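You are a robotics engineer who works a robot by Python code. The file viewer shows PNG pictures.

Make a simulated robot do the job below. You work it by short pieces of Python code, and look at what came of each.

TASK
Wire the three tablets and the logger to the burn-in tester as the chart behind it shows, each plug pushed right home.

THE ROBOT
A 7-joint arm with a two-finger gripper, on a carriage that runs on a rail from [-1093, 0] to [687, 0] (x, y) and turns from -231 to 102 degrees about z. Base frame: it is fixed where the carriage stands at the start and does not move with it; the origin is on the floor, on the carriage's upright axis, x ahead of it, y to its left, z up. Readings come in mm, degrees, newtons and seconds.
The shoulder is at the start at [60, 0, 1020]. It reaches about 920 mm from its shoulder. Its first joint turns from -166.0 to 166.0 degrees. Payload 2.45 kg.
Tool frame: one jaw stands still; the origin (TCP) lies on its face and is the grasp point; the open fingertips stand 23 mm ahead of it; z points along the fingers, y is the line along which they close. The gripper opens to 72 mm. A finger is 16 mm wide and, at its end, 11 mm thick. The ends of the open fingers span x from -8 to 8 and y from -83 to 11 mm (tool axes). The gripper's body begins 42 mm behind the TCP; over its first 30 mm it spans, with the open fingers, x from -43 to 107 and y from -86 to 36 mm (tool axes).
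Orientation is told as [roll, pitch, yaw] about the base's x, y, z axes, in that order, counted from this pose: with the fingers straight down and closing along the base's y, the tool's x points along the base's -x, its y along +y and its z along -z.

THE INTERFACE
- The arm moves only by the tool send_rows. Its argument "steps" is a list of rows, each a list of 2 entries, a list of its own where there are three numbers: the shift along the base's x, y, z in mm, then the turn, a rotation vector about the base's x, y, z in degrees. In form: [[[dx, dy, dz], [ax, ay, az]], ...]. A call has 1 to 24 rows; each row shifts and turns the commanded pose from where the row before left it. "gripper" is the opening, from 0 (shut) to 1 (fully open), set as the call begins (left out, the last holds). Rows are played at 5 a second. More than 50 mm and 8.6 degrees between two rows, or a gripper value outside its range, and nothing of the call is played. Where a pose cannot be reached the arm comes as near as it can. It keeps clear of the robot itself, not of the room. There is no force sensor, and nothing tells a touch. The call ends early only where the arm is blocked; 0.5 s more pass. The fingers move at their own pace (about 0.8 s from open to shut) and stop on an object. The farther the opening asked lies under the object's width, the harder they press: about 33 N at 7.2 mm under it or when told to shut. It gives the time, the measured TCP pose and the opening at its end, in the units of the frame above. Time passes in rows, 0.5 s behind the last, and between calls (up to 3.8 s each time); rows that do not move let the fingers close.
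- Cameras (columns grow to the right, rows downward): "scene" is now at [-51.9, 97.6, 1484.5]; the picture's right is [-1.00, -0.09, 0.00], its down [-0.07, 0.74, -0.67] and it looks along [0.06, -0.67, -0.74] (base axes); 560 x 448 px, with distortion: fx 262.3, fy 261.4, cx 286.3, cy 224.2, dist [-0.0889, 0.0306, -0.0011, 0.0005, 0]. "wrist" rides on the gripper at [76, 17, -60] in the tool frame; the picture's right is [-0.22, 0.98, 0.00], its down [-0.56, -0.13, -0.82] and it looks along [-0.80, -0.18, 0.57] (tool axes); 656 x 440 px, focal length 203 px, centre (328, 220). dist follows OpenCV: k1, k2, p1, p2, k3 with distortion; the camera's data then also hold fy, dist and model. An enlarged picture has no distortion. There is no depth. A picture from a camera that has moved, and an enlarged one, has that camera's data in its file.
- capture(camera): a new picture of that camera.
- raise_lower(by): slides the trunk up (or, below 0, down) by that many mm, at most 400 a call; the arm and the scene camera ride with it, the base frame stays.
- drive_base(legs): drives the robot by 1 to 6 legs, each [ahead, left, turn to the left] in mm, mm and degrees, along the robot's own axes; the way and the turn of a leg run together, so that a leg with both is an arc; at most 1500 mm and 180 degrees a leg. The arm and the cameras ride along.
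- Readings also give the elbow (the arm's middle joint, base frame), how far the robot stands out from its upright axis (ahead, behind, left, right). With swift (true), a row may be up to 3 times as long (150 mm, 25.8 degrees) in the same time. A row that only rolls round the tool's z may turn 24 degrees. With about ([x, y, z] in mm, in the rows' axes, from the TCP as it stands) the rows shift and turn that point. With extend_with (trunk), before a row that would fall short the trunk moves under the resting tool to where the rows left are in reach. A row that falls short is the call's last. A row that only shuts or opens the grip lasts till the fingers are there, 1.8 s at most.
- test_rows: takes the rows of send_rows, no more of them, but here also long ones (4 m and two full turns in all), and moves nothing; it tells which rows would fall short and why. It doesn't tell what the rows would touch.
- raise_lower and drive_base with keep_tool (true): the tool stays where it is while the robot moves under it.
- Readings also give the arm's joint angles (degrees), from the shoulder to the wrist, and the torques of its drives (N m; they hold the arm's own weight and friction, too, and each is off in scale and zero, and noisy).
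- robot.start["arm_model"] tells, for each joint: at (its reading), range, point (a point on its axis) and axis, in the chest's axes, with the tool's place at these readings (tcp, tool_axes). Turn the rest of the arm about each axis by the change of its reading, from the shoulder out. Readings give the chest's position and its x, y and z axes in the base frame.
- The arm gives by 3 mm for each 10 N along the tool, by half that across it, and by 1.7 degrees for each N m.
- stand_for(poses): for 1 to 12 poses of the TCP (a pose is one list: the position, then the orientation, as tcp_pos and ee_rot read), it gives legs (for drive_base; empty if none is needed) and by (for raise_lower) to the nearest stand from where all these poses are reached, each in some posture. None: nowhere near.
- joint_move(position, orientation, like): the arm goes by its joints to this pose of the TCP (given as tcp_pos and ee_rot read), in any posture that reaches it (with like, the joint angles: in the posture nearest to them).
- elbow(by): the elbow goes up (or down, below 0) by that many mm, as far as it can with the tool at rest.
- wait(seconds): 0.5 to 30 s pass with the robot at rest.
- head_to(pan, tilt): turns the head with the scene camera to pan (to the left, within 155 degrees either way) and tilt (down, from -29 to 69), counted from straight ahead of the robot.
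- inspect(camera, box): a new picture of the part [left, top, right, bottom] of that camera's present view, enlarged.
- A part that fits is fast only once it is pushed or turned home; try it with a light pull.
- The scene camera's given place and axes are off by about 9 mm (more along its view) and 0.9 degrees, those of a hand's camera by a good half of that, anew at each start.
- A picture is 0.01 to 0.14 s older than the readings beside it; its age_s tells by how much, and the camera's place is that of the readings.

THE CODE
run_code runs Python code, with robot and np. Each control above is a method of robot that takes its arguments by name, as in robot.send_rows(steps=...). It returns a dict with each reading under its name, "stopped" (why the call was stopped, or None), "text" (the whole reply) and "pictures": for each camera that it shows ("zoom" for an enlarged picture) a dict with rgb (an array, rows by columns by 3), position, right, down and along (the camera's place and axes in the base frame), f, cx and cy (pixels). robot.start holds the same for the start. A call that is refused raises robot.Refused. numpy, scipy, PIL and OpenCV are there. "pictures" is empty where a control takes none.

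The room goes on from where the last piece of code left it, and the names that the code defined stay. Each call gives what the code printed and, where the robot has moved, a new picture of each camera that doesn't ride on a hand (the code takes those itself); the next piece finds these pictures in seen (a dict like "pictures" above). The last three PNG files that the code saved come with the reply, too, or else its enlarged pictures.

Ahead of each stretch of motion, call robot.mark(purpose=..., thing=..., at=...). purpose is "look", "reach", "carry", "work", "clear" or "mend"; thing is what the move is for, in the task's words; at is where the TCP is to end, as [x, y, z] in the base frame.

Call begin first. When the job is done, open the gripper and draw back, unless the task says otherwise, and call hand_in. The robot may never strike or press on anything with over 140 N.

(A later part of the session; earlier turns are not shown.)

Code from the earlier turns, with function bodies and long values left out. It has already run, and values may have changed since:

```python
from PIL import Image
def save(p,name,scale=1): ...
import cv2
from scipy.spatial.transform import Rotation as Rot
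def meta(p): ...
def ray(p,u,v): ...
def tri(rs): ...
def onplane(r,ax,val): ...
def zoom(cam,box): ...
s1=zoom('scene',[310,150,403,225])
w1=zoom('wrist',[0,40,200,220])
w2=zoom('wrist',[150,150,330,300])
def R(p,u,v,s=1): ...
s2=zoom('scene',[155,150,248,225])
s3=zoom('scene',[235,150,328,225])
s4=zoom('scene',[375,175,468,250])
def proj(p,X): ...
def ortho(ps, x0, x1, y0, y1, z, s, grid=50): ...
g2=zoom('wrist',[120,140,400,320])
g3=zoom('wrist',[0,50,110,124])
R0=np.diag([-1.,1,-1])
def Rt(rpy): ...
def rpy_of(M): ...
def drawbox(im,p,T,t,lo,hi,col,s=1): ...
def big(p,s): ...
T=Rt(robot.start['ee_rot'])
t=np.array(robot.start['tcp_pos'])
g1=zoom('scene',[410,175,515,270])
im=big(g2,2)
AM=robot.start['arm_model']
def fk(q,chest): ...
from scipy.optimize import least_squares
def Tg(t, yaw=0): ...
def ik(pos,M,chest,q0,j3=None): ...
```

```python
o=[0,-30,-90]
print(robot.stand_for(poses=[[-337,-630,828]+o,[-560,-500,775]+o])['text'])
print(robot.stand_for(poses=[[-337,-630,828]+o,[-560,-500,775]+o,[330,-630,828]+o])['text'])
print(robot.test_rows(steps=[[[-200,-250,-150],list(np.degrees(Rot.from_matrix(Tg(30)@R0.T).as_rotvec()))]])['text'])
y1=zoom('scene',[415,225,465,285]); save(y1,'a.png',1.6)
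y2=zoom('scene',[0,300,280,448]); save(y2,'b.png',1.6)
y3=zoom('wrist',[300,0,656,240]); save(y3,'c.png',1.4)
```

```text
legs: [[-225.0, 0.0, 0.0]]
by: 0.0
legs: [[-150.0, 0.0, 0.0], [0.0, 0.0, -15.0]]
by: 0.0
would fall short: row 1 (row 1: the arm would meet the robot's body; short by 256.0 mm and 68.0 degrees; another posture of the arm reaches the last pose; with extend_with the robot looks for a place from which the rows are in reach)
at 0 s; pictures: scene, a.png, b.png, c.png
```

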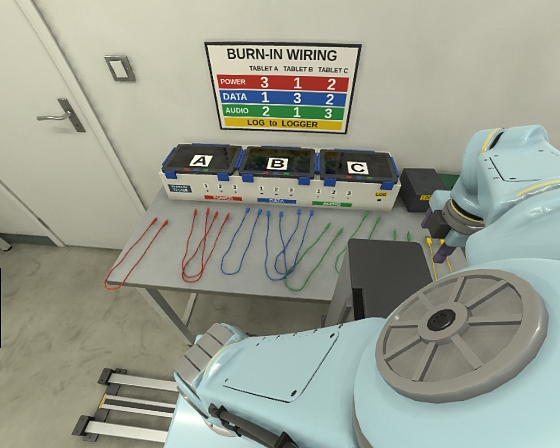

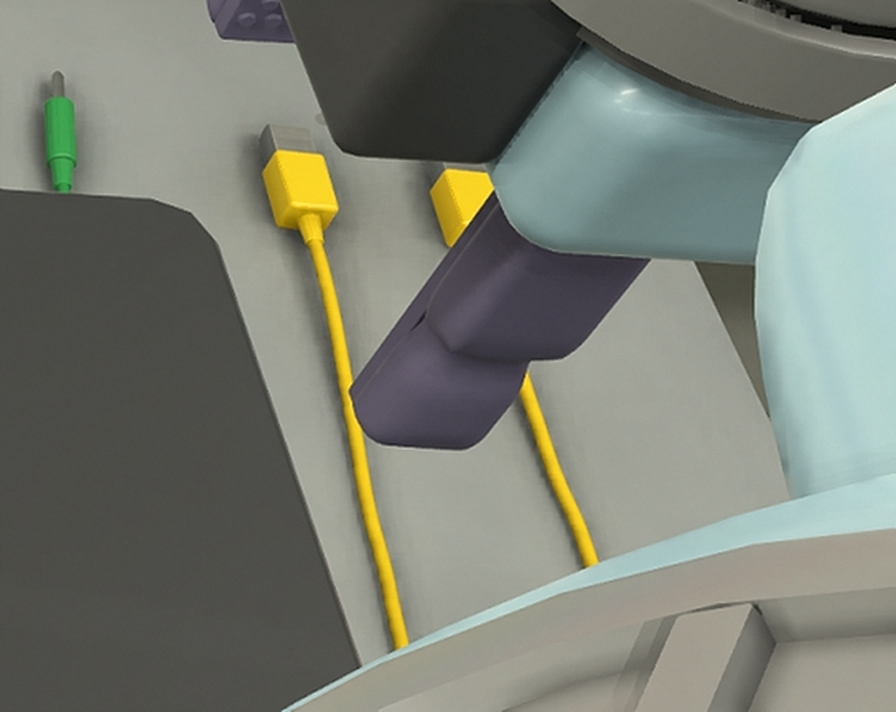

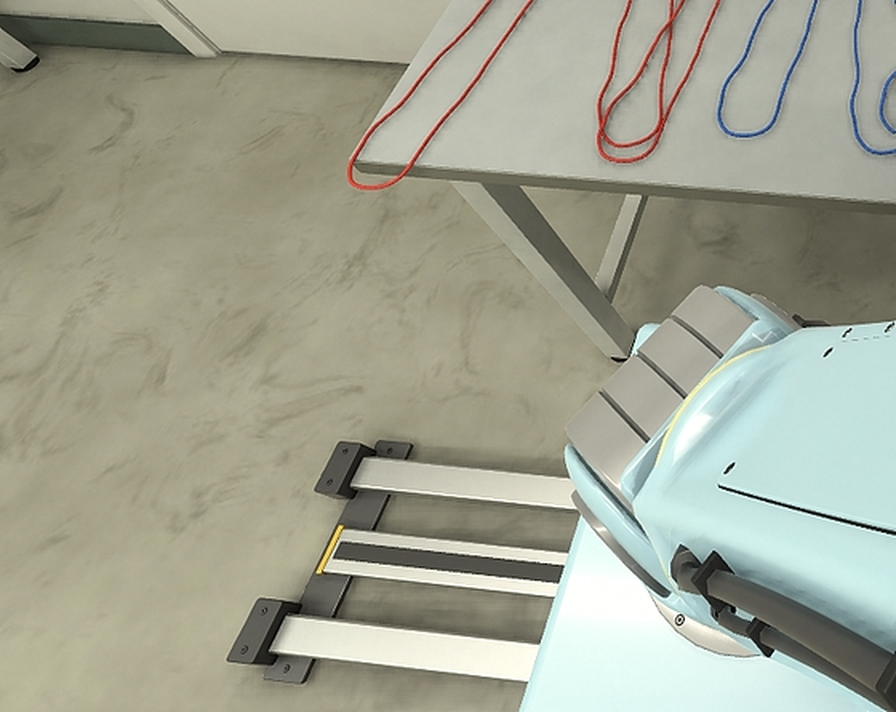

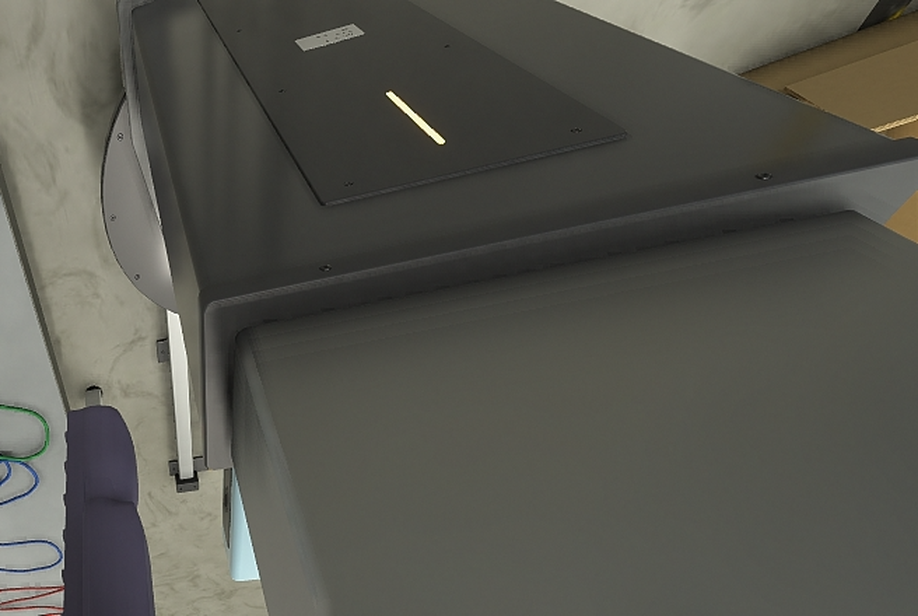

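```python
for uv in [(528,705),(580,515),(650,325),(637,340),(655,600),(700,645),(750,655)]:
    print(uv,onplane(R(y2,*uv,1.6),2,830),onplane(R(y2,*uv,1.6),2,790))
for uv in [(520,340),(510,420),(500,440),(345,330)]: pass
p=robot.start['pictures']['scene']
for uv in [(349,238),(425,240),(352,290)]:
    print(uv,[onplane(ray(p,*uv),2,z) for z in (1150,1200,1250)])
for nm,uv in [('y1 top rear L',(280,212)),('y1 top rear R',(337,212)),('y1 top front L',(272,152)),('y1 top front R',(322,155))]:
    print(nm,onplane(R(y1,*uv,1.6),2,769))
```

```text
(528, 705) [184.73 127.12 830.  ] [199.2  128.92 790.  ]
(580, 515) [189.79  29.42 830.  ] [204.56  25.26 790.  ]
(650, 325) [ 181.94 -100.3   830.  ] [ 196.23 -112.39  790.  ]
(637, 340) [188.59 -88.04 830.  ] [203.29 -99.39 790.  ]
(655, 600) [122.88  70.23 830.  ] [133.56  68.56 790.  ]
(700, 645) [ 87.09  89.68 830.  ] [ 95.59  89.2  790.  ]
(750, 655) [ 54.11  91.5  830.  ] [ 60.59  91.13 790.  ]
(349, 238) [array([-129.6 , -180.93, 1150.  ]), array([-117.99, -139.3 , 1200.  ]), array([-106.37,  -97.67, 1250.  ])]
(425, 240) [array([-256.96, -187.77, 1150.  ]), array([-226.31, -145.12, 1200.  ]), array([-195.66, -102.46, 1250.  ])]
(352, 290) [array([-127.96,  -85.66, 1150.  ]), array([-116.59,  -58.26, 1200.  ]), array([-105.22,  -30.87, 1250.  ])]
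y1 top rear L [-493.24 -498.87  769.  ]
y1 top rear R [-510.44 -500.46  769.  ]
y1 top front L [-497.14 -522.65  769.  ]
y1 top front R [-512.16 -522.85  769.  ]
at 0 s; pictures: none, as the robot has not moved
```

```python
LOGP=[]
def state(r): return dict(pos=np.array(r['tcp_pos'],float),T=Rt(r['ee_rot']),w=r['grip_width'],q=np.array(r['joint angles']),tau=np.array(r['joint torques']),chest=np.array(r['chest position']),cax=np.array(r['chest axes']))
S0=state(robot.start)
F0a=zoom('wrist',[125,170,270,290]);F0b=zoom('wrist',[290,150,380,280]);W0=robot.capture(camera='wrist')['pictures']['wrist']
robot.mark(purpose='reach',thing='yellow LOG lead plug',at=[-505,-380,900])
r=robot.drive_base(legs=[[-250,0,0]]);print(r['text'])
q,e=ik(np.array([-505,-380,1130.]),Tg(30),np.array(r['chest position']),np.array([135,20,0,90,0,40,-50.]));print(q,e)
r=robot.joint_move(position=[-505,-380,1130],orientation=[0,-30,-90],like=[float(x) for x in q]);print(r['text'])
```

```text
time_s: 2.0
tcp_pos: [-551.5, -194.5, 1119.4]
ee_rot: [0.0, 0.0, 0.0]
grip_width: 72.1
joint angles: [32.5, -31.3, -94.2, 107.5, -58.1, 86.7, -141.9]
joint torques: [-0.04, 11.88, 5.54, -6.63, 0.06, -0.06, 0.09]
elbow: [-389.3, 80.4, 1365.4]
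trunk travel left (down, up): [-503.0, 87.0]
robot x, y, heading: [-246.6, -1.7, 0.0]
stands out: [1146.0, 1054.0, 219.0, 280.0]
chest position: [-249.1, 0.6, 1019.6]
chest axes: [[1.0, 0.0, 0.0001], [0.0, 1.0, 0.0], [-0.0001, 0.0, 1.0]]
head pan, tilt: [-84.7, 48.0]
[137.48  12.52  -0.   105.87  17.72  52.28 -80.65] 2.2737367544323206e-13
time_s: 7.7
tcp_pos: [-504.3, -380.5, 1129.2]
ee_rot: [-0.1, -29.9, -89.6]
grip_width: 72.1
joint angles: [134.3, 12.6, -3.8, 105.8, 18.5, 53.1, -82.0]
joint torques: [0.21, -16.35, 0.25, -7.62, 0.25, -0.23, -0.05]
elbow: [-278.0, -85.5, 1407.7]
trunk travel left (down, up): [-503.0, 87.0]
robot x, y, heading: [-247.5, -2.9, -0.4]
stands out: [1146.0, 1054.0, 218.0, 399.0]
chest position: [-249.2, 0.2, 1020.1]
chest axes: [[1.0, 0.0, -0.0001], [0.0, 1.0, 0.0], [0.0001, 0.0, 1.0]]
head pan, tilt: [-84.7, 48.0]
at 8 s; pictures: scene, 033_zoom.png, 034_zoom.png
```

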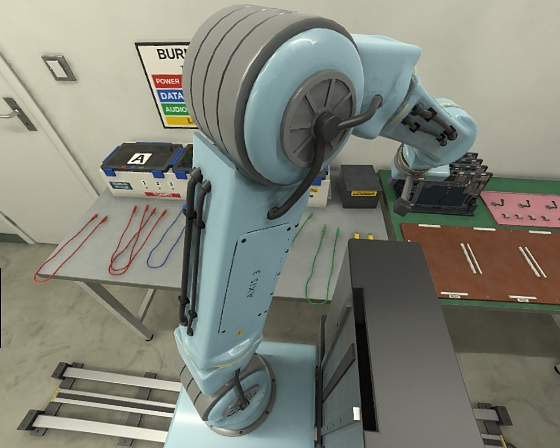

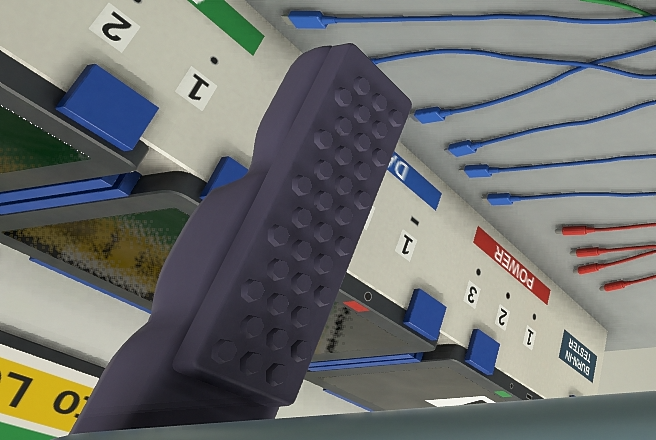

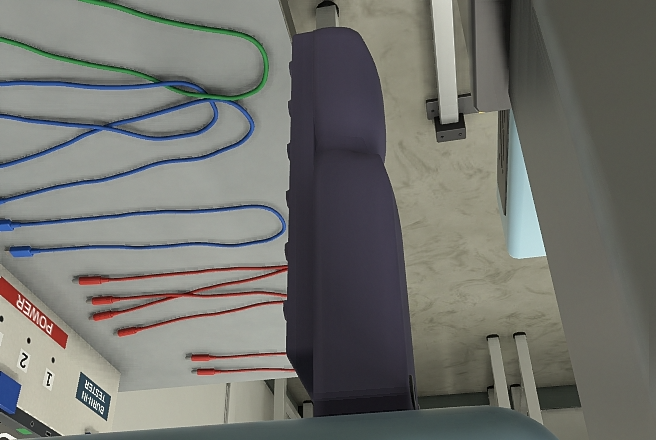

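```python
S1=state(r)
W1=robot.capture(camera='wrist')['pictures']['wrist']
Image.fromarray(np.rot90(big(W1,1.5),2)).save('a.png')
sc1=zoom('scene',[325,150,418,225]); save(sc1,'b.png',1.5)
sc1b=zoom('scene',[385,130,478,225]); save(sc1b,'c.png',1.5)
sc1all=[zoom('scene',[x,y,x+93,y+75]) for x,y in [(90,140),(290,190),(290,240)]]
print(meta(W1))
print(S1['T'].T@(W1['position']-S1['pos']), S0['T'].T@(W0['position']-S0['pos']))
print(S1['T'].T@np.array([W1['right'],W1['down'],W1['along']]).T*100, S0['T'].T@np.array([W0['right'],W0['down'],W0['along']]).T*100)
```

```text
{'position': array([-490.4, -285.6, 1143.3]), 'right': array([ 0.98, -0.18,  0.11]), 'down': array([-0.12, -0.08,  0.99]), 'along': array([-0.17, -0.98, -0.1 ]), 'f': 203.0, 'cx': 328.0, 'cy': 220.0, 'age_s': 0.125}
[ 75.15  14.46 -59.51] [ 77.   14.6 -59.9]
[[-21.95 -56.1  -79.82]
 [ 97.57 -12.57 -17.99]
 [  0.06 -81.82  57.49]] [[-21.71 -56.02 -79.94]
 [ 97.62 -12.61 -17.68]
 [ -0.17 -81.86  57.43]]
at 8 s; pictures: a.png, b.png, c.png
```

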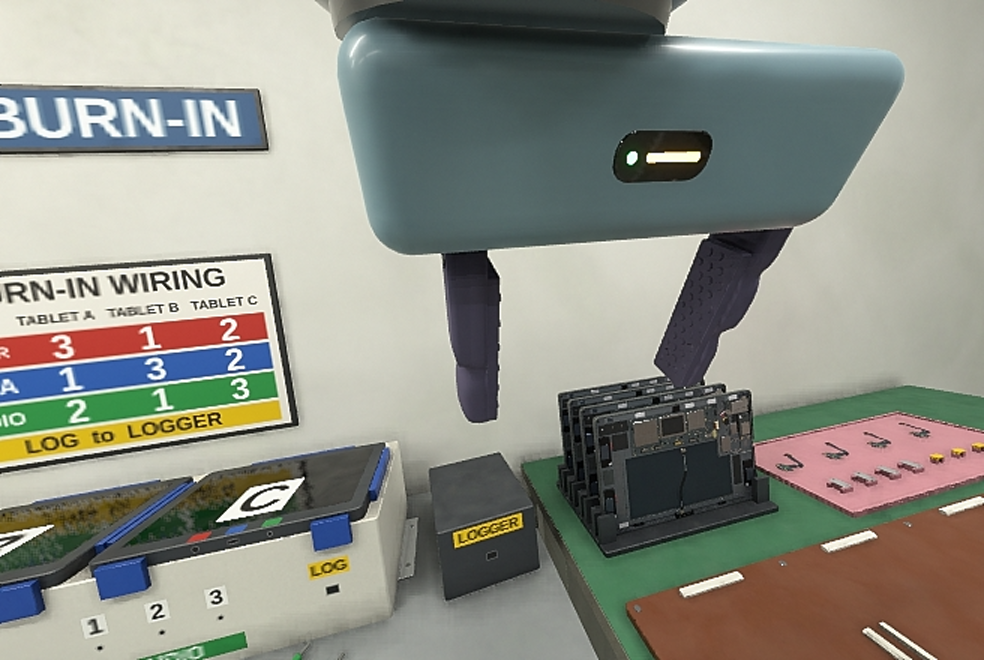

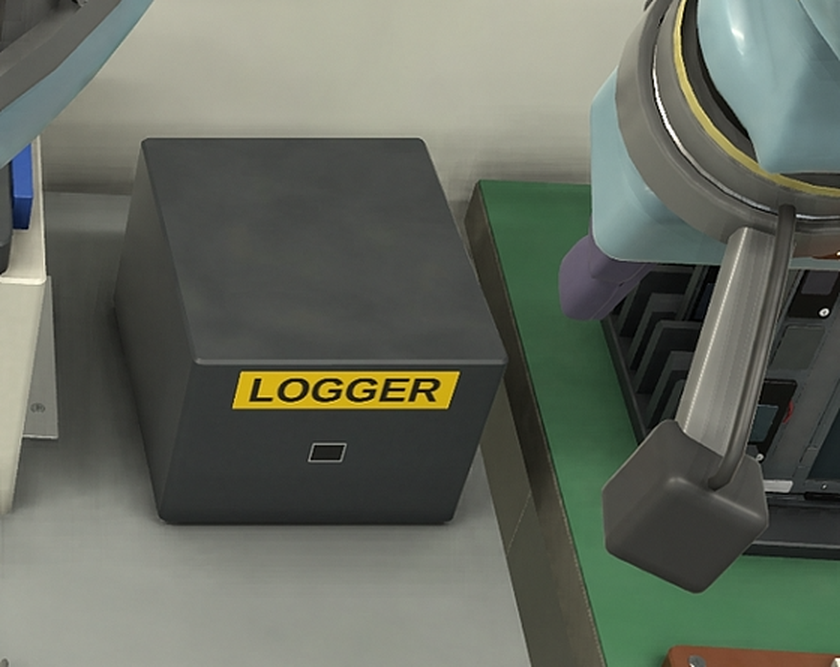

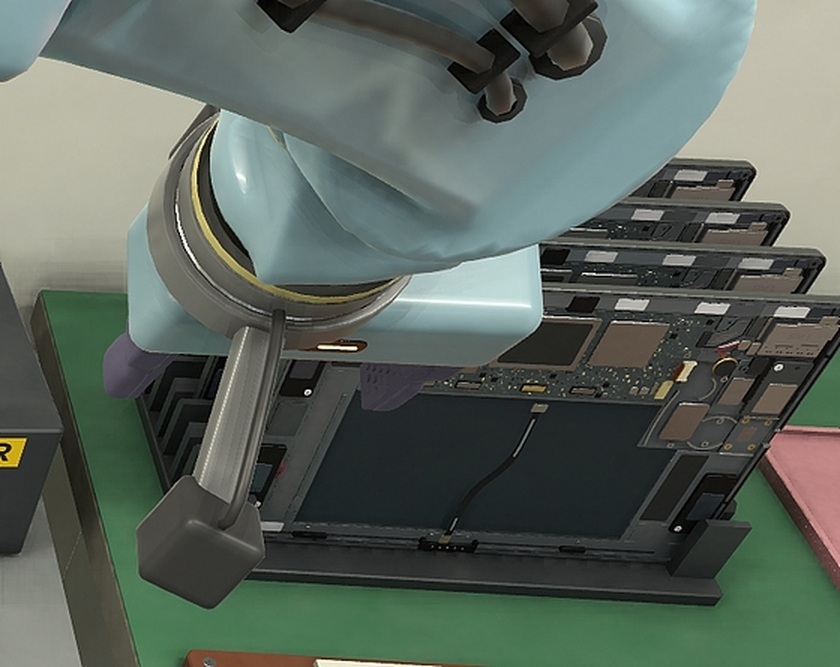

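```python
def up(p,s): return np.ascontiguousarray(np.rot90(big(p,s),2))
def RU(p,u,v,s=1):
    h,w=p['rgb'].shape[:2]
    return R(p,w*s-1-u,h*s-1-v,s)
w3=zoom('wrist',[200,0,400,160]);Image.fromarray(up(w3,1.6)).save('a.png')
w4=zoom('wrist',[400,0,600,134]);Image.fromarray(up(w4,1.6)).save('b.png')
sc2=zoom('scene',[350,180,462,320]); save(sc2,'c.png',1.6)
```

```text
at 8 s; pictures: a.png, b.png, c.png
```

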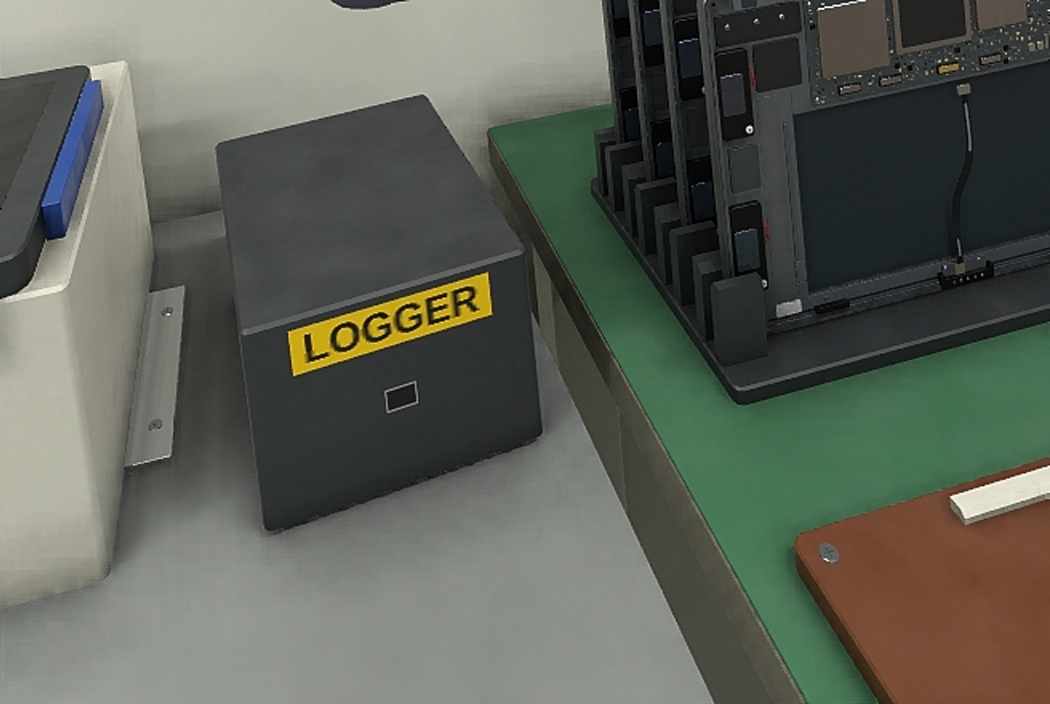

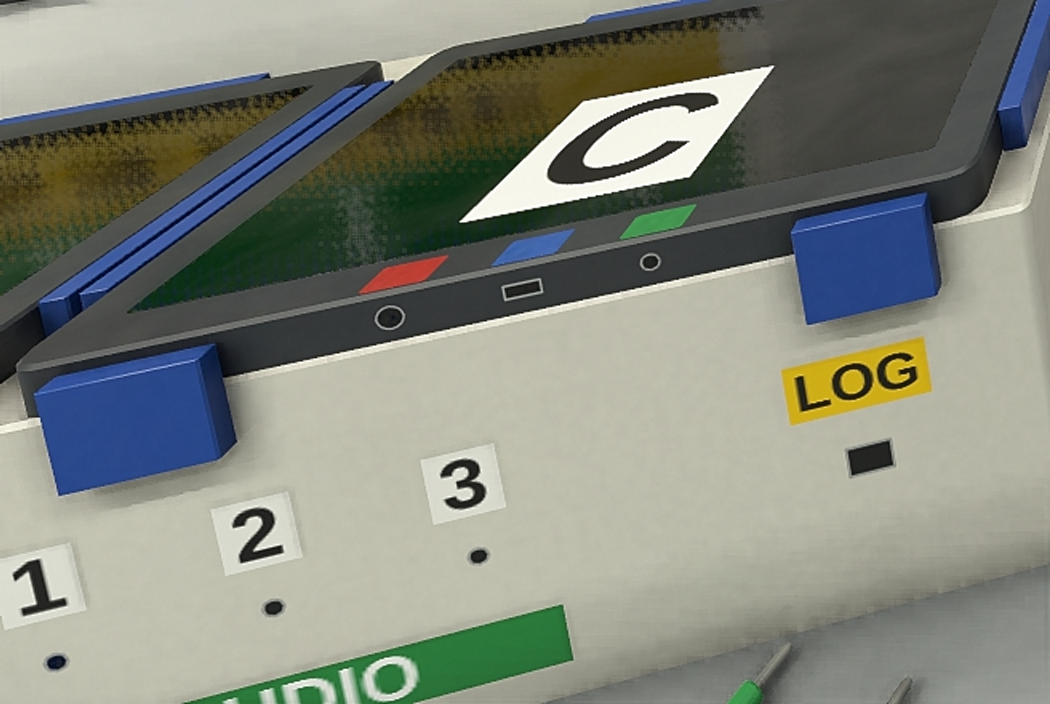

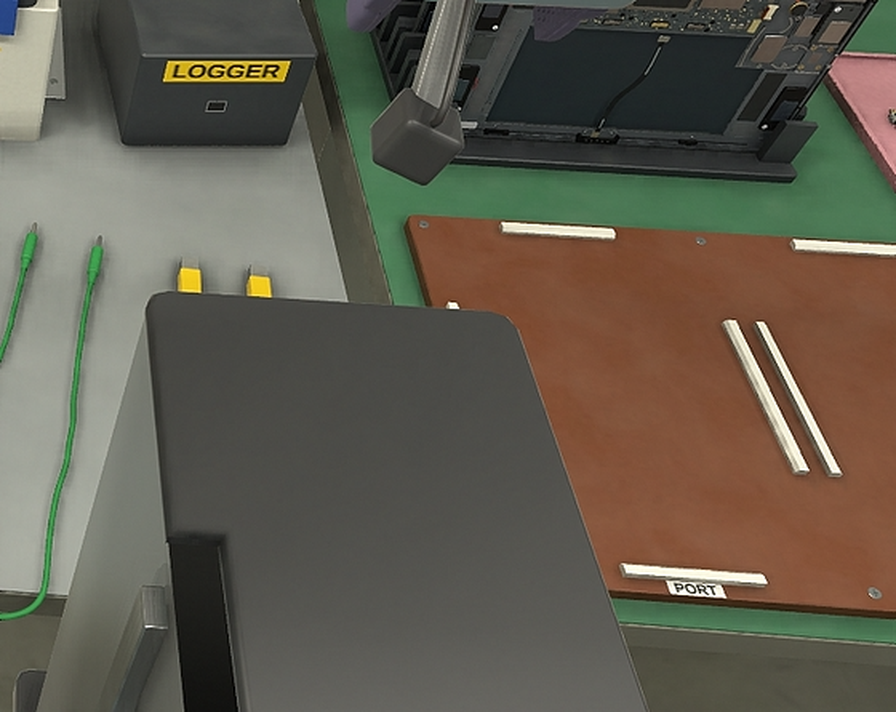

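```python
for k,(a,b) in {'logger socket':((327,452),(401,397)),'label tl':((240,371),(288,331)),'label tr':((461,371),(488,272)),'label bl':((232,409),(293,376)),'label br':((450,408),(493,315)),
 'logger top front L':((194,361),(242,332)),'logger top front R':((505,362),(524,252)),'bench back corner':((480,181),(489,129))}.items():
    print(k,*tri([R(sc1,*a,1.5),RU(w3,*b,1.6)]))
print('screw',*tri([R(sc2,423,225,1.6),RU(w3,828,552,1.6)]))
for uv in [(490,130),(805,700)]: print([onplane(RU(w3,*uv,1.6),2,z) for z in (760,790,820)])
for uv in [(540,345),(712,700)]: print([onplane(RU(w3,*uv,1.6),2,z) for z in (754,)])
for uv in [(189,268),(258,275)]: print(onplane(R(sc2,*uv,1.6),2,769))
for k,(a,b,c) in {'LOG':((654,478),(146,163),(870,458)),'A3':((359,462),(409,373),(478,556)),'A1':((80,447),(569,501),(57,662)),'Cg':((564,301),(160,376),(650,262)),'Cr':((367,291),(340,488),(389,318))}.items():
    print(k,*tri([R(s1,*a,1.6),R(w1,*b,1.4),RU(w4,*c,1.6)]))
```

```text
logger socket [-525.2  -671.24  794.41] [0.24354550308720418, 0.24354550308714426]
label tl [-477.72 -666.67  842.86] [0.5911763815705063, 0.591176381570501]
label tr [-576.13 -686.38  833.4 ] [0.2999123366826843, 0.2999123366823188]
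label bl [-477.52 -663.52  823.74] [0.4501904591041156, 0.450190459103972]
label br [-575.92 -683.91  813.32] [0.33417104296448547, 0.3341710429645241]
logger top front L [-457.65 -667.43  846.61] [0.8887767223103334, 0.888776722310194]
logger top front R [-599.5  -703.01  826.48] [0.5573808697870515, 0.5573808697866676]
bench back corner [-641.3  -936.27  757.44] [1.6798131633290547, 1.679813163329175]
screw [-659.53 -549.69  802.11] [1.4328997685518718, 1.4328997685517273]
[array([-642.3 , -932.39,  760.  ]), array([-630.41, -881.77,  790.  ]), array([-618.52, -831.14,  820.  ])]
[array([-642.45, -540.63,  760.  ]), array([-630.55, -520.67,  790.  ]), array([-618.64, -500.71,  820.  ])]
[array([-609.41, -725.83,  754.  ])]
[array([-613.44, -553.23,  754.  ])]
[-496.05 -521.71  769.  ]
[-545.47 -519.64  769.  ]
LOG [-333.6  -649.7   821.95] [1.8937807213463402, 4.3249191780988925, 2.6410330959981896]
A3 [-216.69 -649.6   821.48] [1.9519888993885768, 4.722427285850709, 3.3370760615001758]
A1 [-104.52 -649.97  820.59] [2.1476635821257144, 5.132437251112253, 4.060119735338378]
Cg [-278.41 -651.9   905.69] [1.6020405413234933, 3.7946293249454848, 2.558937988024161]
Cr [-204.93 -651.69  905.45] [1.5975116881883127, 4.005709126845901, 2.985401999749262]
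at 8 s; pictures: none, as the robot has not moved
```

```python
import time
t0=time.time()
V1=[zoom('wrist',b) for b in ([400,30,510,104],[490,0,600,74],[420,60,530,134],[270,40,380,114],[546,20,656,94])]
print(time.time()-t0)
r=robot.drive_base(legs=[[0,0,-90]],keep_tool=True);print(r['text'])
r=robot.head_to(pan=-10,tilt=42);print(r['text'])
```

```text
4.2638044357299805
time_s: 20.8
tcp_pos: [-505.1, -379.3, 1128.6]
ee_rot: [0.0, -30.0, -90.0]
grip_width: 72.1
joint angles: [81.6, 1.6, 34.1, 120.4, 19.5, 48.7, -81.6]
joint torques: [0.4, -9.93, 0.37, -7.57, 0.38, -0.07, -0.1]
elbow: [-288.9, -87.6, 1421.9]
trunk travel left (down, up): [-503.0, 87.0]
robot x, y, heading: [-249.1, 4.7, -90.0]
stands out: [399.0, 228.0, 1145.0, 1055.0]
chest position: [-248.9, 0.0, 1019.9]
chest axes: [[0.0003, -1.0, 0.0], [1.0, 0.0003, 0.0], [0.0, 0.0, 1.0]]
head pan, tilt: [-84.7, 48.0]
time_s: 22.6
tcp_pos: [-505.1, -379.2, 1128.6]
ee_rot: [0.0, -30.0, -90.0]
grip_width: 72.1
joint angles: [81.6, 1.6, 34.1, 120.4, 19.5, 48.7, -81.6]
joint torques: [-0.23, -9.4, 0.65, -7.95, 0.28, -0.16, -0.05]
elbow: [-288.9, -87.6, 1421.9]
trunk travel left (down, up): [-503.0, 87.0]
robot x, y, heading: [-249.1, 4.7, -90.0]
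stands out: [399.0, 228.0, 1145.0, 1055.0]
chest position: [-248.8, 0.0, 1019.9]
chest axes: [[0.0002, -1.0, 0.0], [1.0, 0.0002, 0.0], [0.0, 0.0, 1.0]]
head pan, tilt: [-9.9, 41.9]
at 23 s; pictures: scene, 050_zoom.png, 051_zoom.png, 052_zoom.png
```

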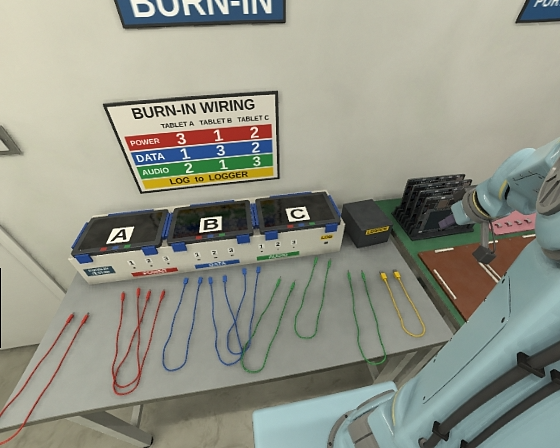

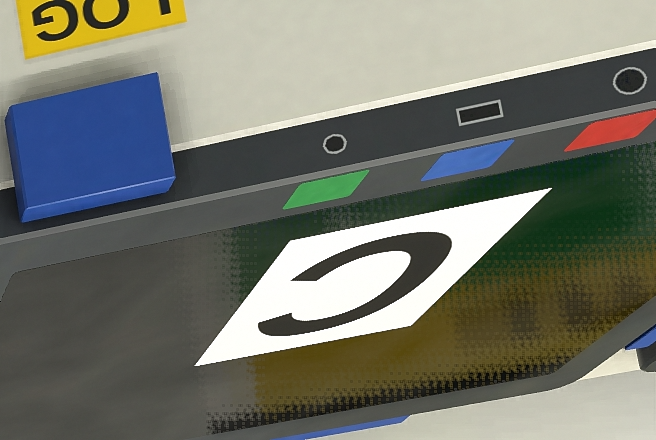

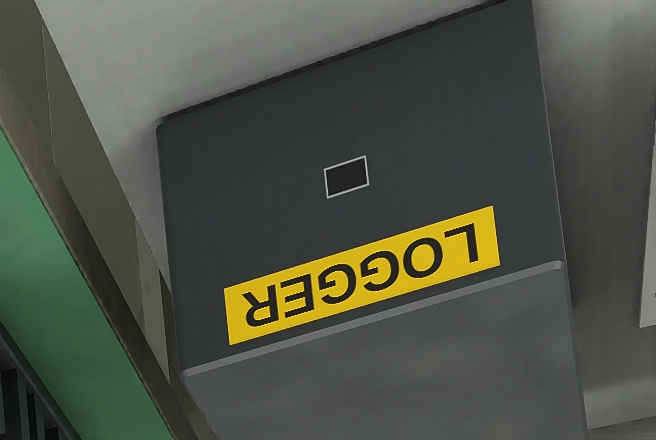

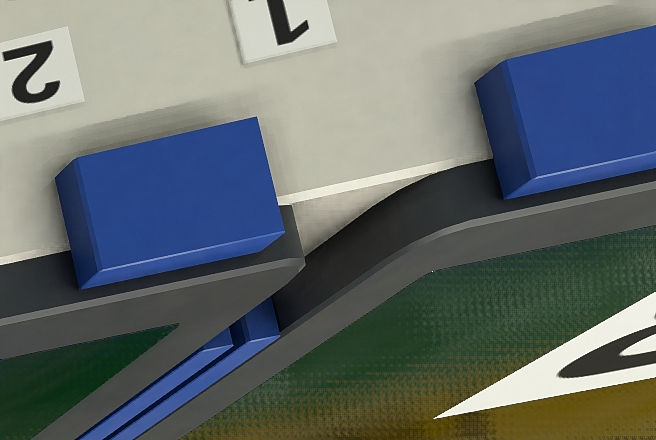

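```python
S2=state(r)
def CR(p):
    M=np.array([p['right'],p['down'],p['along']],float).T
    U,_,Vt=np.linalg.svd(M);return U@Vt
class View:
    def __init__(s,cam,pics,S=None):
        s.cam=cam;s.pics=list(pics);s.S=S;s.Rg=CR(pics[0]);s.pg=np.array(pics[0]['position'],float)
        s.R=s.Rg.copy();s.p=s.pg.copy();s.obs={}
    def n(s,X):
        c=(np.atleast_2d(X)-s.p)@s.R;z=np.where(c[:,2]>1,c[:,2],1e-6);return c[:,:2]/z[:,None]
    def px(s,pic,X):
        q=dict(pic);q['position']=s.p;q['right'],q['down'],q['along']=s.R.T;return proj(q,X)
    def cp(s,pic):
        q=dict(pic);q['position']=s.p;q['right'],q['down'],q['along']=s.R.T;return q
    def rayn(s,xy):
        d=s.R@np.r_[xy,1];return s.p,d/np.linalg.norm(d)
    def best(s,X,m=3):
        b=None
        for pic in s.pics:
            uv=s.px(pic,X);h,w=pic['rgb'].shape[:2]
            if (uv>m).all() and (uv[:,0]<w-m).all() and (uv[:,1]<h-m).all() and (b is None or pic['f']>b['f']): b=pic
        return b
    def shoot(s,X,mag=6):
        # enlarged picture round the points X
        if s.cam=='wrist': base=dict(f=203.,cx=328.,cy=220.);W,H=656,440
        else: base={k:robot.start['pictures']['scene'][k] for k in ('f','fy','cx','cy','dist')};W,H=560,448
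        uv=s.px(base,X);lo=uv.min(0);hi=uv.max(0);c=(lo+hi)/2
        w=max(W/mag,(hi[0]-lo[0])+6,(hi[1]-lo[1]+6)*W/H);w=min(w,W);h=w*H/W
        l=np.clip(c[0]-w/2,0,W-w);t=np.clip(c[1]-h/2,0,H-h)
        pic=zoom(s.cam,[l,t,l+w,t+h]);s.pics.append(pic);return pic
    def patch(s,O,ex,ey,hw,hh,k,pic=None):
        O,ex,ey=[np.array(a,float) for a in (O,ex,ey)]
        if pic is None: pic=s.best(np.array([O+a*hw*.6*ex+b*hh*.6*ey for a in (-1,1) for b in (-1,1)]))
        if pic is None: return None
        xs=np.arange(-int(hw*k),int(hw*k)+1)/k;ys=np.arange(-int(hh*k),int(hh*k)+1)/k
        P=O+xs[None,:,None]*ex+ys[:,None,None]*ey
        uv=s.px(pic,P.reshape(-1,3)).reshape(len(ys),len(xs),2).astype(np.float32)
        return cv2.remap(np.asarray(pic['rgb']).astype(np.uint8),uv[...,0],uv[...,1],cv2.INTER_CUBIC,borderMode=cv2.BORDER_REPLICATE)
EX=np.array([-1.,0,0]);EZ=np.array([0,0,-1.]);EY=np.array([0,1.,0])
FE={'P1':(330.5,-654.5,811),'P2':(273.7,-655,811),'P3':(217,-655.8,811),'D1':(114,-657,811),'D2':(57,-657.3,811),'D3':(0.3,-657.7,811),
'U1':(-103.3,-659.5,811),'U2':(-160.4,-660.3,811),'U3':(-217.4,-660.9,811),'LOG':(-336.6,-662.5,811),
'Ar':(392.2,-653.6,898.3),'Ab':(355.4,-653.8,898.3),'Ag':(318.4,-654,898.3),'Br':(94.2,-656.7,898.3),'Bb':(57,-657,898.3),'Bg':(20,-657.3,898.3),
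'Cr':(-205.3,-660.7,898.3),'Cb':(-242.7,-661.3,898.3),'Cg':(-279.9,-661.7,898.3),'LGR':(-523,-660,807)}
FE={k:np.array(v,float) for k,v in FE.items()}
vS0=View('scene',[s1,s2,s3,s4]);vW0=View('wrist',[w1,w2,g3,F0a],S0);vS1=View('scene',[sc1]+sc1all);vW1=View('wrist',V1+[w3,w4],S1)
vS2=View('scene',[seen['scene']])
for g in (['P1','P3','Ar','Ag'],['D1','D3','Br','Bg'],['U1','U3','Cr','Cg'],['LOG','LGR','Cg']): vS2.shoot([FE[k] for k in g])
vW2=View('wrist',[robot.capture(camera='wrist')['pictures']['wrist']],S2)
for g in (['U1','U3'],['LOG','U3'],['Cr','Cg'],['LGR']): vW2.shoot([FE[k] for k in g])
VIEWS=[vS0,vW0,vS1,vW1,vS2,vW2]
rows=[]
for v in VIEWS:
    row=[]
    for k in FE:
        pa=v.patch(FE[k],EX,EZ,18,18,2)
        row.append(pa if pa is not None else np.zeros((73,73,3),np.uint8))
    rows.append(np.hstack(row))
Image.fromarray(np.vstack(rows)).save('a.png')
```

```text
at 23 s; pictures: a.png
```

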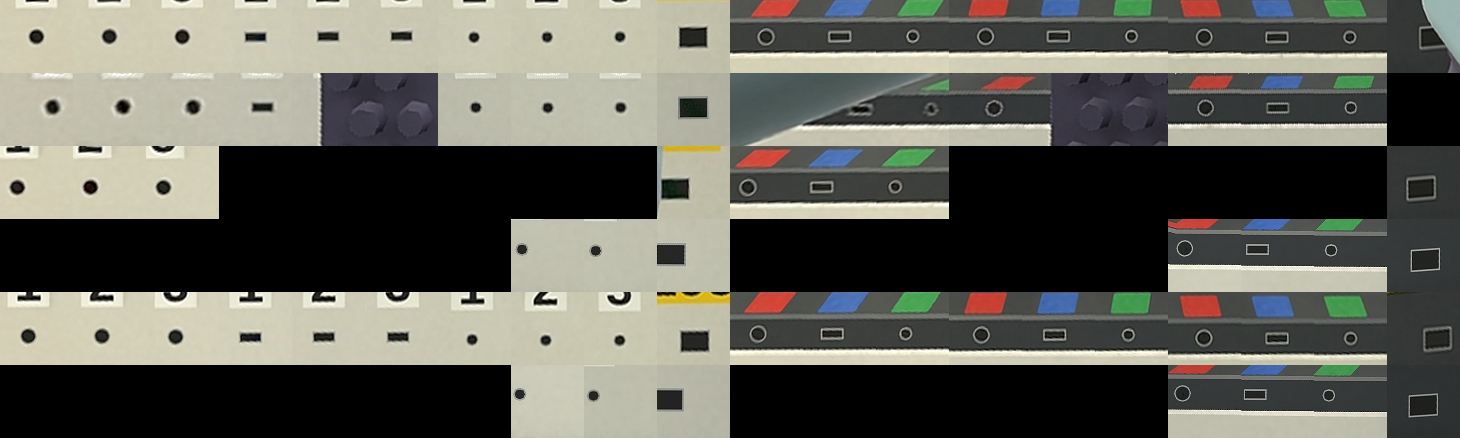

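```python
from scipy import ndimage as ndi
def shape_of(k):
    if k in('LOG','LGR'): return ('r',13.0,9.6)
    if k[0]=='P' or k[1]=='r': return ('c',7.0,7.0)
    if k[0]=='D' or k[1]=='b': return ('r',10.0,3.7)
    return ('c',4.8,4.8)
def isring(k): return k=='LGR' or k[0] in 'ABC'
def sdf(sh,X,Y):
    if sh[0]=='c': return np.hypot(X,Y)-sh[1]/2
    return np.maximum(np.abs(X)-sh[1]/2,np.abs(Y)-sh[2]/2)
FEX={}
def detect(v,k,search=16,kk=8,X0=None,show=None):
    X0=FE[k] if X0 is None else X0
    ex=FEX.get(k,EX)
    sh=shape_of(k);hw=sh[1]/2+2.2;hh=sh[2]/2+2.2
    pic=v.best(np.array([X0+a*hw*ex+b*hh*EZ for a in(-1,1) for b in (-1,1)]))
    if pic is None: return None
    pa=v.patch(X0,ex,EZ,hw+search,hh+search,kk,pic)
    g=cv2.cvtColor(pa,cv2.COLOR_RGB2GRAY).astype(np.float32)
    xs=np.arange(-int(hw*kk),int(hw*kk)+1)/kk;ys=np.arange(-int(hh*kk),int(hh*kk)+1)/kk
    d=sdf(sh,xs[None,:],ys[:,None])
    tp=np.where(d<0,25,np.where(d<0.7,150,55 if isring(k) else 190)).astype(np.float32)
    res=np.linalg.norm(X0-v.p)/pic['f']
    tp=cv2.GaussianBlur(tp,(0,0),max(0.6,0.7*res*kk))
    m=cv2.matchTemplate(g,tp,cv2.TM_CCOEFF_NORMED);_,sc,_,(i,j)=cv2.minMaxLoc(m)
    if i in(0,m.shape[1]-1) or j in (0,m.shape[0]-1): return None
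    di=(m[j,i+1]-m[j,i-1])/2/(2*m[j,i]-m[j,i+1]-m[j,i-1]+1e-9);dj=(m[j+1,i]-m[j-1,i])/2/(2*m[j,i]-m[j+1,i]-m[j-1,i]+1e-9)
    cx=(i+di+len(xs)//2-g.shape[1]//2)/kk;cy=(j+dj+len(ys)//2-g.shape[0]//2)/kk
    X1=X0+cx*ex+cy*EZ
    pa=v.patch(X1,ex,EZ,hw,hh,kk,pic);g=cv2.cvtColor(pa,cv2.COLOR_RGB2GRAY).astype(np.float32)
    # refine by point symmetry
    gs=cv2.GaussianBlur(g,(0,0),1.0);b=int(0.7*kk)
    m=cv2.matchTemplate(gs,np.ascontiguousarray(gs[::-1,::-1][b:-b,b:-b]),cv2.TM_CCOEFF_NORMED);_,s2_,_,(i,j)=cv2.minMaxLoc(m)
    if 0<i<2*b and 0<j<2*b and s2_>0.8:
        di=(m[j,i+1]-m[j,i-1])/2/(2*m[j,i]-m[j,i+1]-m[j,i-1]+1e-9);dj=(m[j+1,i]-m[j-1,i])/2/(2*m[j,i]-m[j+1,i]-m[j-1,i]+1e-9)
        X1=X1+((i+di-b)*ex+(j+dj-b)*EZ)/2/kk
    return dict(xy=v.n(X1)[0],sig=0.25/pic['f']+0.03/np.linalg.norm(X0-v.p),sc=sc,sym=s2_,X=X1)
for n,v in enumerate(VIEWS):
    out=[]
    for k in FE:
        d=detect(v,k)
        if d and d['sc']>0.6 and d['sym']>0.85: v.obs[k]=d
        if d: out.append('%s %.2f %.2f%s'%(k,d['sc'],d['sym'],'' if k in v.obs else ' X'))
    print(n,out)
```

```text
0 ['P1 0.99 1.00', 'P2 0.99 1.00', 'P3 0.99 1.00', 'D1 0.99 1.00', 'D2 0.99 0.99', 'D3 0.99 0.99', 'U1 0.99 0.99', 'U2 0.99 0.99', 'U3 0.99 1.00', 'LOG 0.97 0.99', 'Ar 0.85 0.99', 'Ab 0.94 0.98', 'Ag 0.90 0.95', 'Br 0.85 0.98', 'Bb 0.93 0.98', 'Bg 0.90 0.95', 'Cr 0.82 0.97', 'Cb 0.93 0.97', 'Cg 0.91 0.97', 'LGR 0.44 -0.04 X']
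1 ['P1 0.98 0.99', 'P2 0.98 1.00', 'P3 0.98 1.00', 'D1 0.99 1.00', 'D3 0.56 0.17 X', 'U1 0.98 0.99', 'U2 0.98 0.99', 'U3 0.97 1.00', 'LOG 0.97 1.00', 'Ar 0.42 0.66 X', 'Ab 0.80 0.80 X', 'Ag 0.80 0.91', 'Br 0.74 0.98', 'Bb 0.44 0.19 X', 'Bg 0.41 0.47 X', 'Cr 0.65 0.96', 'Cb 0.76 0.98', 'Cg 0.69 0.98']
2 ['P1 0.98 1.00', 'P2 0.99 1.00', 'P3 0.98 1.00', 'LOG 0.97 0.98', 'Ar 0.85 0.98', 'Ab 0.93 0.99', 'Ag 0.90 0.98', 'LGR 0.86 0.98']
3 ['U1 0.98 1.00', 'U2 0.98 1.00', 'U3 0.98 1.00', 'LOG 0.96 1.00', 'Cr 0.85 1.00', 'Cb 0.91 1.00', 'Cg 0.90 0.99', 'LGR 0.77 1.00']
4 ['P1 0.99 1.00', 'P2 0.99 1.00', 'P3 0.99 1.00', 'D1 0.98 0.99', 'D2 0.99 1.00', 'D3 0.98 0.99', 'U1 0.99 1.00', 'U2 0.99 0.99', 'U3 0.99 0.99', 'LOG 0.97 0.99', 'Ar 0.85 0.99', 'Ab 0.92 0.99', 'Ag 0.90 0.97', 'Br 0.86 0.98', 'Bb 0.92 0.96', 'Bg 0.92 0.96', 'Cr 0.88 0.98', 'Cb 0.92 0.95', 'Cg 0.94 0.98', 'LGR 0.81 0.98']
5 ['U1 0.98 1.00', 'U2 0.98 1.00', 'U3 0.99 1.00', 'LOG 0.97 1.00', 'Cr 0.85 1.00', 'Cb 0.90 1.00', 'Cg 0.90 0.99', 'LGR 0.78 0.99']
at 23 s; pictures: none, as the robot has not moved
```

```python
import scipy.sparse as sp
DEL={'wrist':np.zeros(6),'scene':np.zeros(6)}
def rv(a): return Rot.from_rotvec(np.radians(a)).as_matrix()
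def pose_of(v,d,e):
    Rc=v.Rg@rv(d[3:]);pc=v.pg+v.Rg@d[:3]
    return rv(e[3:])@Rc,pc+e[:3]
SIGV={'wrist':np.array([.7,.7,.7,.12,.12,.12]),'scene':np.array([.5,.5,.5,.12,.12,.12])}
HE_PRIOR=None
def BA(views,verbose=True):
    ks=[k for k in FE if any(k in v.obs for v in views)];ki={k:i for i,k in enumerate(ks)}
    nv=len(views)
    x0=np.r_[DEL['wrist'],DEL['scene'],np.concatenate([getattr(v,'e',np.zeros(6)) for v in views]),np.concatenate([FE[k] for k in ks])]
    pre=[(np.array([ki[k] for k in v.obs],int),np.array([o['xy'] for o in v.obs.values()]),np.array([o['sig'] for o in v.obs.values()])) for v in views]
    F0=np.array([FE[k] for k in ks])
    def f(x):
        D={'wrist':x[:6],'scene':x[6:12]};X=x[12+6*nv:].reshape(-1,3)
        out=[x[:6]/np.array([4,4,4,.5,.5,.5]) if HE_PRIOR is None else (x[:6]-HE_PRIOR[0])/HE_PRIOR[1],x[6:12]/np.array([7,7,12,.7,.7,.7]),(X-F0).ravel()/50]
        for i,v in enumerate(views):
            e=x[12+6*i:18+6*i];Rc,pc=pose_of(v,D[v.cam],e);out.append(e/SIGV[v.cam])
            idx,xy,sg=pre[i]
            if len(idx):
                c=(X[idx]-pc)@Rc;out.append(((c[:,:2]/c[:,2:]-xy)/sg[:,None]).ravel())
        return np.concatenate(out)
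    r=least_squares(f,x0,loss='soft_l1',f_scale=2.5,x_scale='jac');x=r.x
    cov=np.linalg.inv(r.jac.T@r.jac);sd=np.sqrt(np.diag(cov))
    DEL['wrist']=x[:6].copy();DEL['scene']=x[6:12].copy()
    for k in ks: FE[k]=x[12+6*nv+3*ki[k]:15+6*nv+3*ki[k]].copy()
    for i,v in enumerate(views):
        v.e=x[12+6*i:18+6*i].copy();v.R,v.p=pose_of(v,DEL[v.cam],v.e)
        if verbose and v.obs:
            rs=np.array([(v.n(FE[k])[0]-o['xy'])/o['sig'] for k,o in v.obs.items()])
            print(i,v.cam,v.e,'rms %.2f max %.1f'%(np.sqrt((rs**2).mean()),np.abs(rs).max()))
    print('wrist',DEL['wrist'],sd[:6],'\nscene',DEL['scene'],sd[6:12])
BA(VIEWS)
for k in FE: print(k,FE[k])
for v in VIEWS:
    if v.cam=='wrist': print(v.S['T'].T@(v.p-v.S['pos']),v.S['T'].T@(v.pg-v.S['pos']))
```

```text
0 scene [-0.06  0.12  0.04  0.01 -0.02  0.01] rms 0.22 max 0.5
1 wrist [ 0.14  0.01  0.08 -0.02 -0.03 -0.05] rms 0.18 max 0.4
2 scene [-0.2   0.03  0.08 -0.01  0.05 -0.04] rms 0.23 max 0.5
3 wrist [ 0.55  0.28 -0.01 -0.02  0.    0.01] rms 0.13 max 0.3
4 scene [ 0.19 -0.22 -0.13 -0.03 -0.03  0.01] rms 0.19 max 0.6
5 wrist [-0.53 -0.2  -0.12  0.03  0.03  0.03] rms 0.14 max 0.4
wrist [ 1.1   0.09 -0.2  -0.52 -0.1  -0.34] [1.36 3.05 1.56 0.14 0.27 0.15] 
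scene [2.93 4.06 6.94 0.61 0.21 0.36] [2.33 2.5  3.94 0.16 0.16 0.27]
P1 [ 315.7  -648.44  827.17]
P2 [ 260.12 -648.29  827.38]
P3 [ 204.58 -648.17  827.55]
D1 [ 103.75 -648.1   827.69]
D2 [  48.55 -649.31  826.57]
D3 [  -7.01 -649.37  826.52]
U1 [-107.88 -647.74  828.09]
U2 [-163.37 -647.52  828.38]
U3 [-218.76 -647.46  828.59]
LOG [-334.33 -647.32  828.89]
Ar [ 377.38 -649.41  910.67]
Ab [ 340.8  -649.03  911.  ]
Ag [ 304.52 -649.09  910.98]
Br [  84.59 -648.83  911.44]
Bb [  48.47 -649.75  910.68]
Bg [  12.15 -649.76  910.64]
Cr [-207.64 -648.3   912.12]
Cb [-243.83 -648.22  912.22]
Cg [-280.04 -648.22  912.33]
LGR [-524.3  -649.64  819.58]
[ 76.74  15.71 -60.17] [ 77.   14.6 -59.9]
[ 75.27  16.11 -59.83] [ 75.15  14.46 -59.51]
[ 74.18  17.97 -59.69] [ 74.42  17.4  -59.71]
at 23 s; pictures: none, as the robot has not moved
```

```python
robot.mark(purpose='reach',thing='yellow LOG lead plug',at=[-505,-380,910])
r=robot.raise_lower(by=-220);print(r['text'])
def newview(cam,r):
    v=View(cam,[robot.capture(camera=cam)['pictures'][cam]],state(r));v.e=np.zeros(6);v.R,v.p=pose_of(v,DEL[cam],v.e);return v
def observe(v,groups,search=8,quiet=False):
    out=[]
    for g in groups:
        uv=v.px(v.pics[0],np.array([FE[k] for k in g]));h,w=v.pics[0]['rgb'].shape[:2]
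        g=[k for k,u in zip(g,uv) if 4<u[0]<w-4 and 4<u[1]<h-4]
        if not g: continue
        m=search+9
        v.shoot([FE[k]+a*m*EX+b*m*EZ for k in g for a in(-1,1) for b in (-1,1)])
        for k in g:
            d=detect(v,k,search)
            if d and d['sc']>0.55 and d['sym']>0.88: v.obs[k]=d
            out.append('%s %.2f %.2f%s'%(k,d['sc'],d['sym'],'' if k in v.obs else ' X') if d else k+' none')
    if not quiet: print(out)
vW3=newview('wrist',r);observe(vW3,[['LGR'],['LOG'],['Cg','Cb','Cr'],['U1','U2','U3'],['D1','D2','D3','Br','Bg','Bb']],14)
vS3=newview('scene',r);observe(vS3,[['P1','P2','P3','Ar','Ab','Ag'],['D1','D2','D3','Br','Bb','Bg'],['U1','U2','U3','Cr','Cb','Cg'],['LOG','LGR']],14)
VIEWS+=[vW3,vS3];BA(VIEWS)
for k in FE: print(k,FE[k])
Image.fromarray(up(vW3.pics[0],1.5)).save('a.png')
```

```text
time_s: 25.9
tcp_pos: [-504.7, -380.7, 910.7]
ee_rot: [-0.1, -30.0, -90.0]
grip_width: 72.1
joint angles: [79.3, 1.6, 31.8, 120.4, 19.6, 48.6, -81.7]
joint torques: [0.17, -9.22, 1.15, -7.59, 0.31, -0.34, 0.03]
elbow: [-286.5, -88.7, 1205.5]
trunk travel left (down, up): [-283.0, 307.0]
robot x, y, heading: [-249.1, 4.7, -90.0]
stands out: [399.0, 228.0, 1145.0, 1055.0]
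chest position: [-249.1, 0.7, 800.9]
chest axes: [[0.0002, -1.0, 0.0], [1.0, 0.0002, 0.0], [0.0, 0.0, 1.0]]
head pan, tilt: [-9.9, 41.9]
['LGR 0.16 -0.68 X', 'LOG 0.97 1.00', 'Cg 0.84 0.98', 'Cb 0.89 1.00', 'Cr 0.68 1.00', 'U1 0.98 1.00', 'U2 0.98 1.00', 'U3 0.98 1.00']
['P1 0.97 1.00', 'P2 0.97 1.00', 'P3 0.97 1.00', 'Ar 0.68 0.99', 'Ab 0.83 0.99', 'Ag 0.76 0.98', 'D1 0.99 1.00', 'D2 0.99 0.99', 'D3 0.99 1.00', 'Br 0.76 0.99', 'Bb 0.91 0.99', 'Bg 0.87 0.97', 'U1 0.99 1.00', 'U2 0.99 1.00', 'U3 0.99 1.00', 'Cr 0.77 0.99', 'Cb 0.91 0.98', 'Cg 0.88 0.99', 'LOG 0.98 1.00', 'LGR 0.71 0.97']
0 scene [-0.19  0.11  0.09  0.   -0.   -0.02] rms 0.29 max 0.9
1 wrist [ 0.21  0.04  0.08 -0.04  0.01 -0.09] rms 0.18 max 0.5
2 scene [-0.18  0.13  0.22 -0.03  0.02 -0.03] rms 0.19 max 0.4
3 wrist [ 0.39  0.11 -0.11 -0.04 -0.04  0.02] rms 0.16 max 0.4
4 scene [ 0.18 -0.2  -0.2  -0.02 -0.02  0.03] rms 0.29 max 0.6
5 wrist [-0.7  -0.37 -0.23  0.01 -0.01  0.04] rms 0.20 max 0.5
6 wrist [ 0.27  0.43  0.23 -0.01  0.08  0.04] rms 0.21 max 0.4
7 scene [ 0.08 -0.15 -0.09  0.03 -0.    0.02] rms 0.23 max 0.6
wrist [ 1.22  1.62 -1.3  -0.51  0.06 -0.36] [1.26 3.05 1.5  0.11 0.21 0.12] 
scene [3.75 2.43 8.02 0.52 0.18 0.25] [1.69 2.37 3.25 0.12 0.14 0.2 ]
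P1 [ 312.25 -643.88  830.51]
P2 [ 257.1  -643.92  830.67]
P3 [ 201.98 -644.    830.8 ]
D1 [ 101.89 -644.24  830.89]
D2 [  46.9  -644.72  830.66]
D3 [  -8.23 -644.74  830.83]
U1 [-108.52 -644.37  831.45]
U2 [-163.63 -644.45  831.57]
U3 [-218.71 -644.65  831.67]
LOG [-333.75 -644.97  831.79]
Ar [ 373.4  -644.62  913.6 ]
Ab [ 337.24 -644.53  913.76]
Ag [ 301.22 -644.67  913.76]
Br [  82.93 -645.14  914.14]
Bb [  46.95 -645.46  914.  ]
Bg [  10.88 -645.41  914.12]
Cr [-207.55 -645.58  914.76]
Cb [-243.58 -645.65  914.81]
Cg [-279.63 -645.83  914.85]
LGR [-523.09 -648.33  821.95]
at 26 s; pictures: scene, a.png
```

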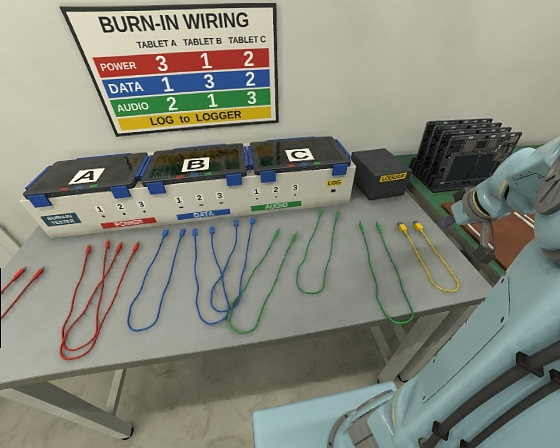

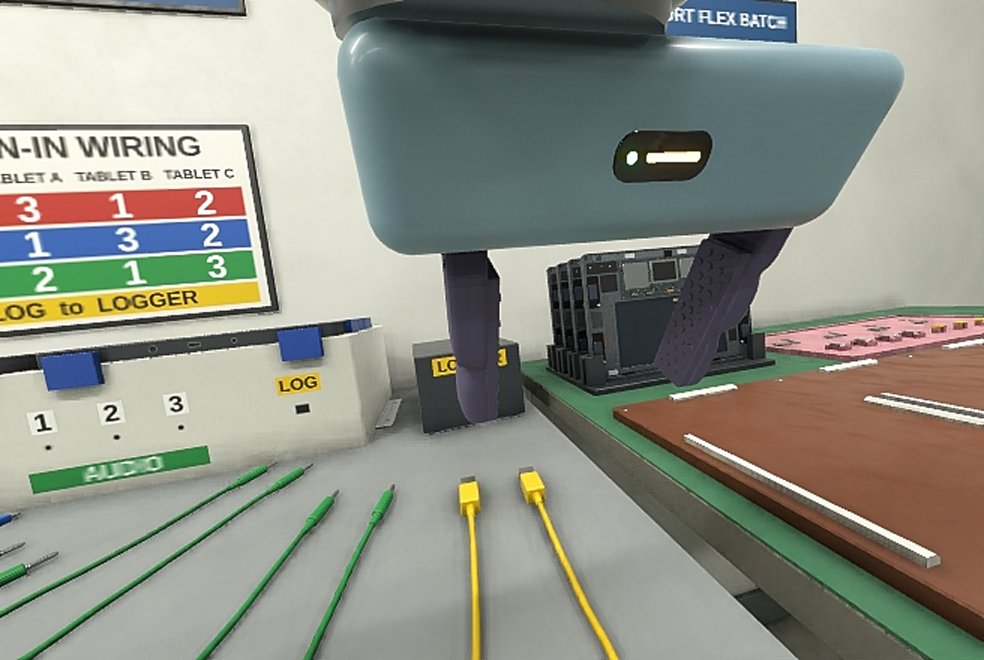

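```python
yp=vW3.shoot([[-480,-545,785],[-560,-480,785]]);Image.fromarray(up(yp,1.6)).save('a.png')
ys_=vS3.shoot([[-480,-545,785],[-560,-480,785]]);save(ys_,'b.png',1.8)
nb=zoom('wrist',[150,110,330,230]);vW3.pics.append(nb);Image.fromarray(up(nb,1.6)).save('c.png')
```

```text
at 26 s; pictures: a.png, b.png, c.png
```

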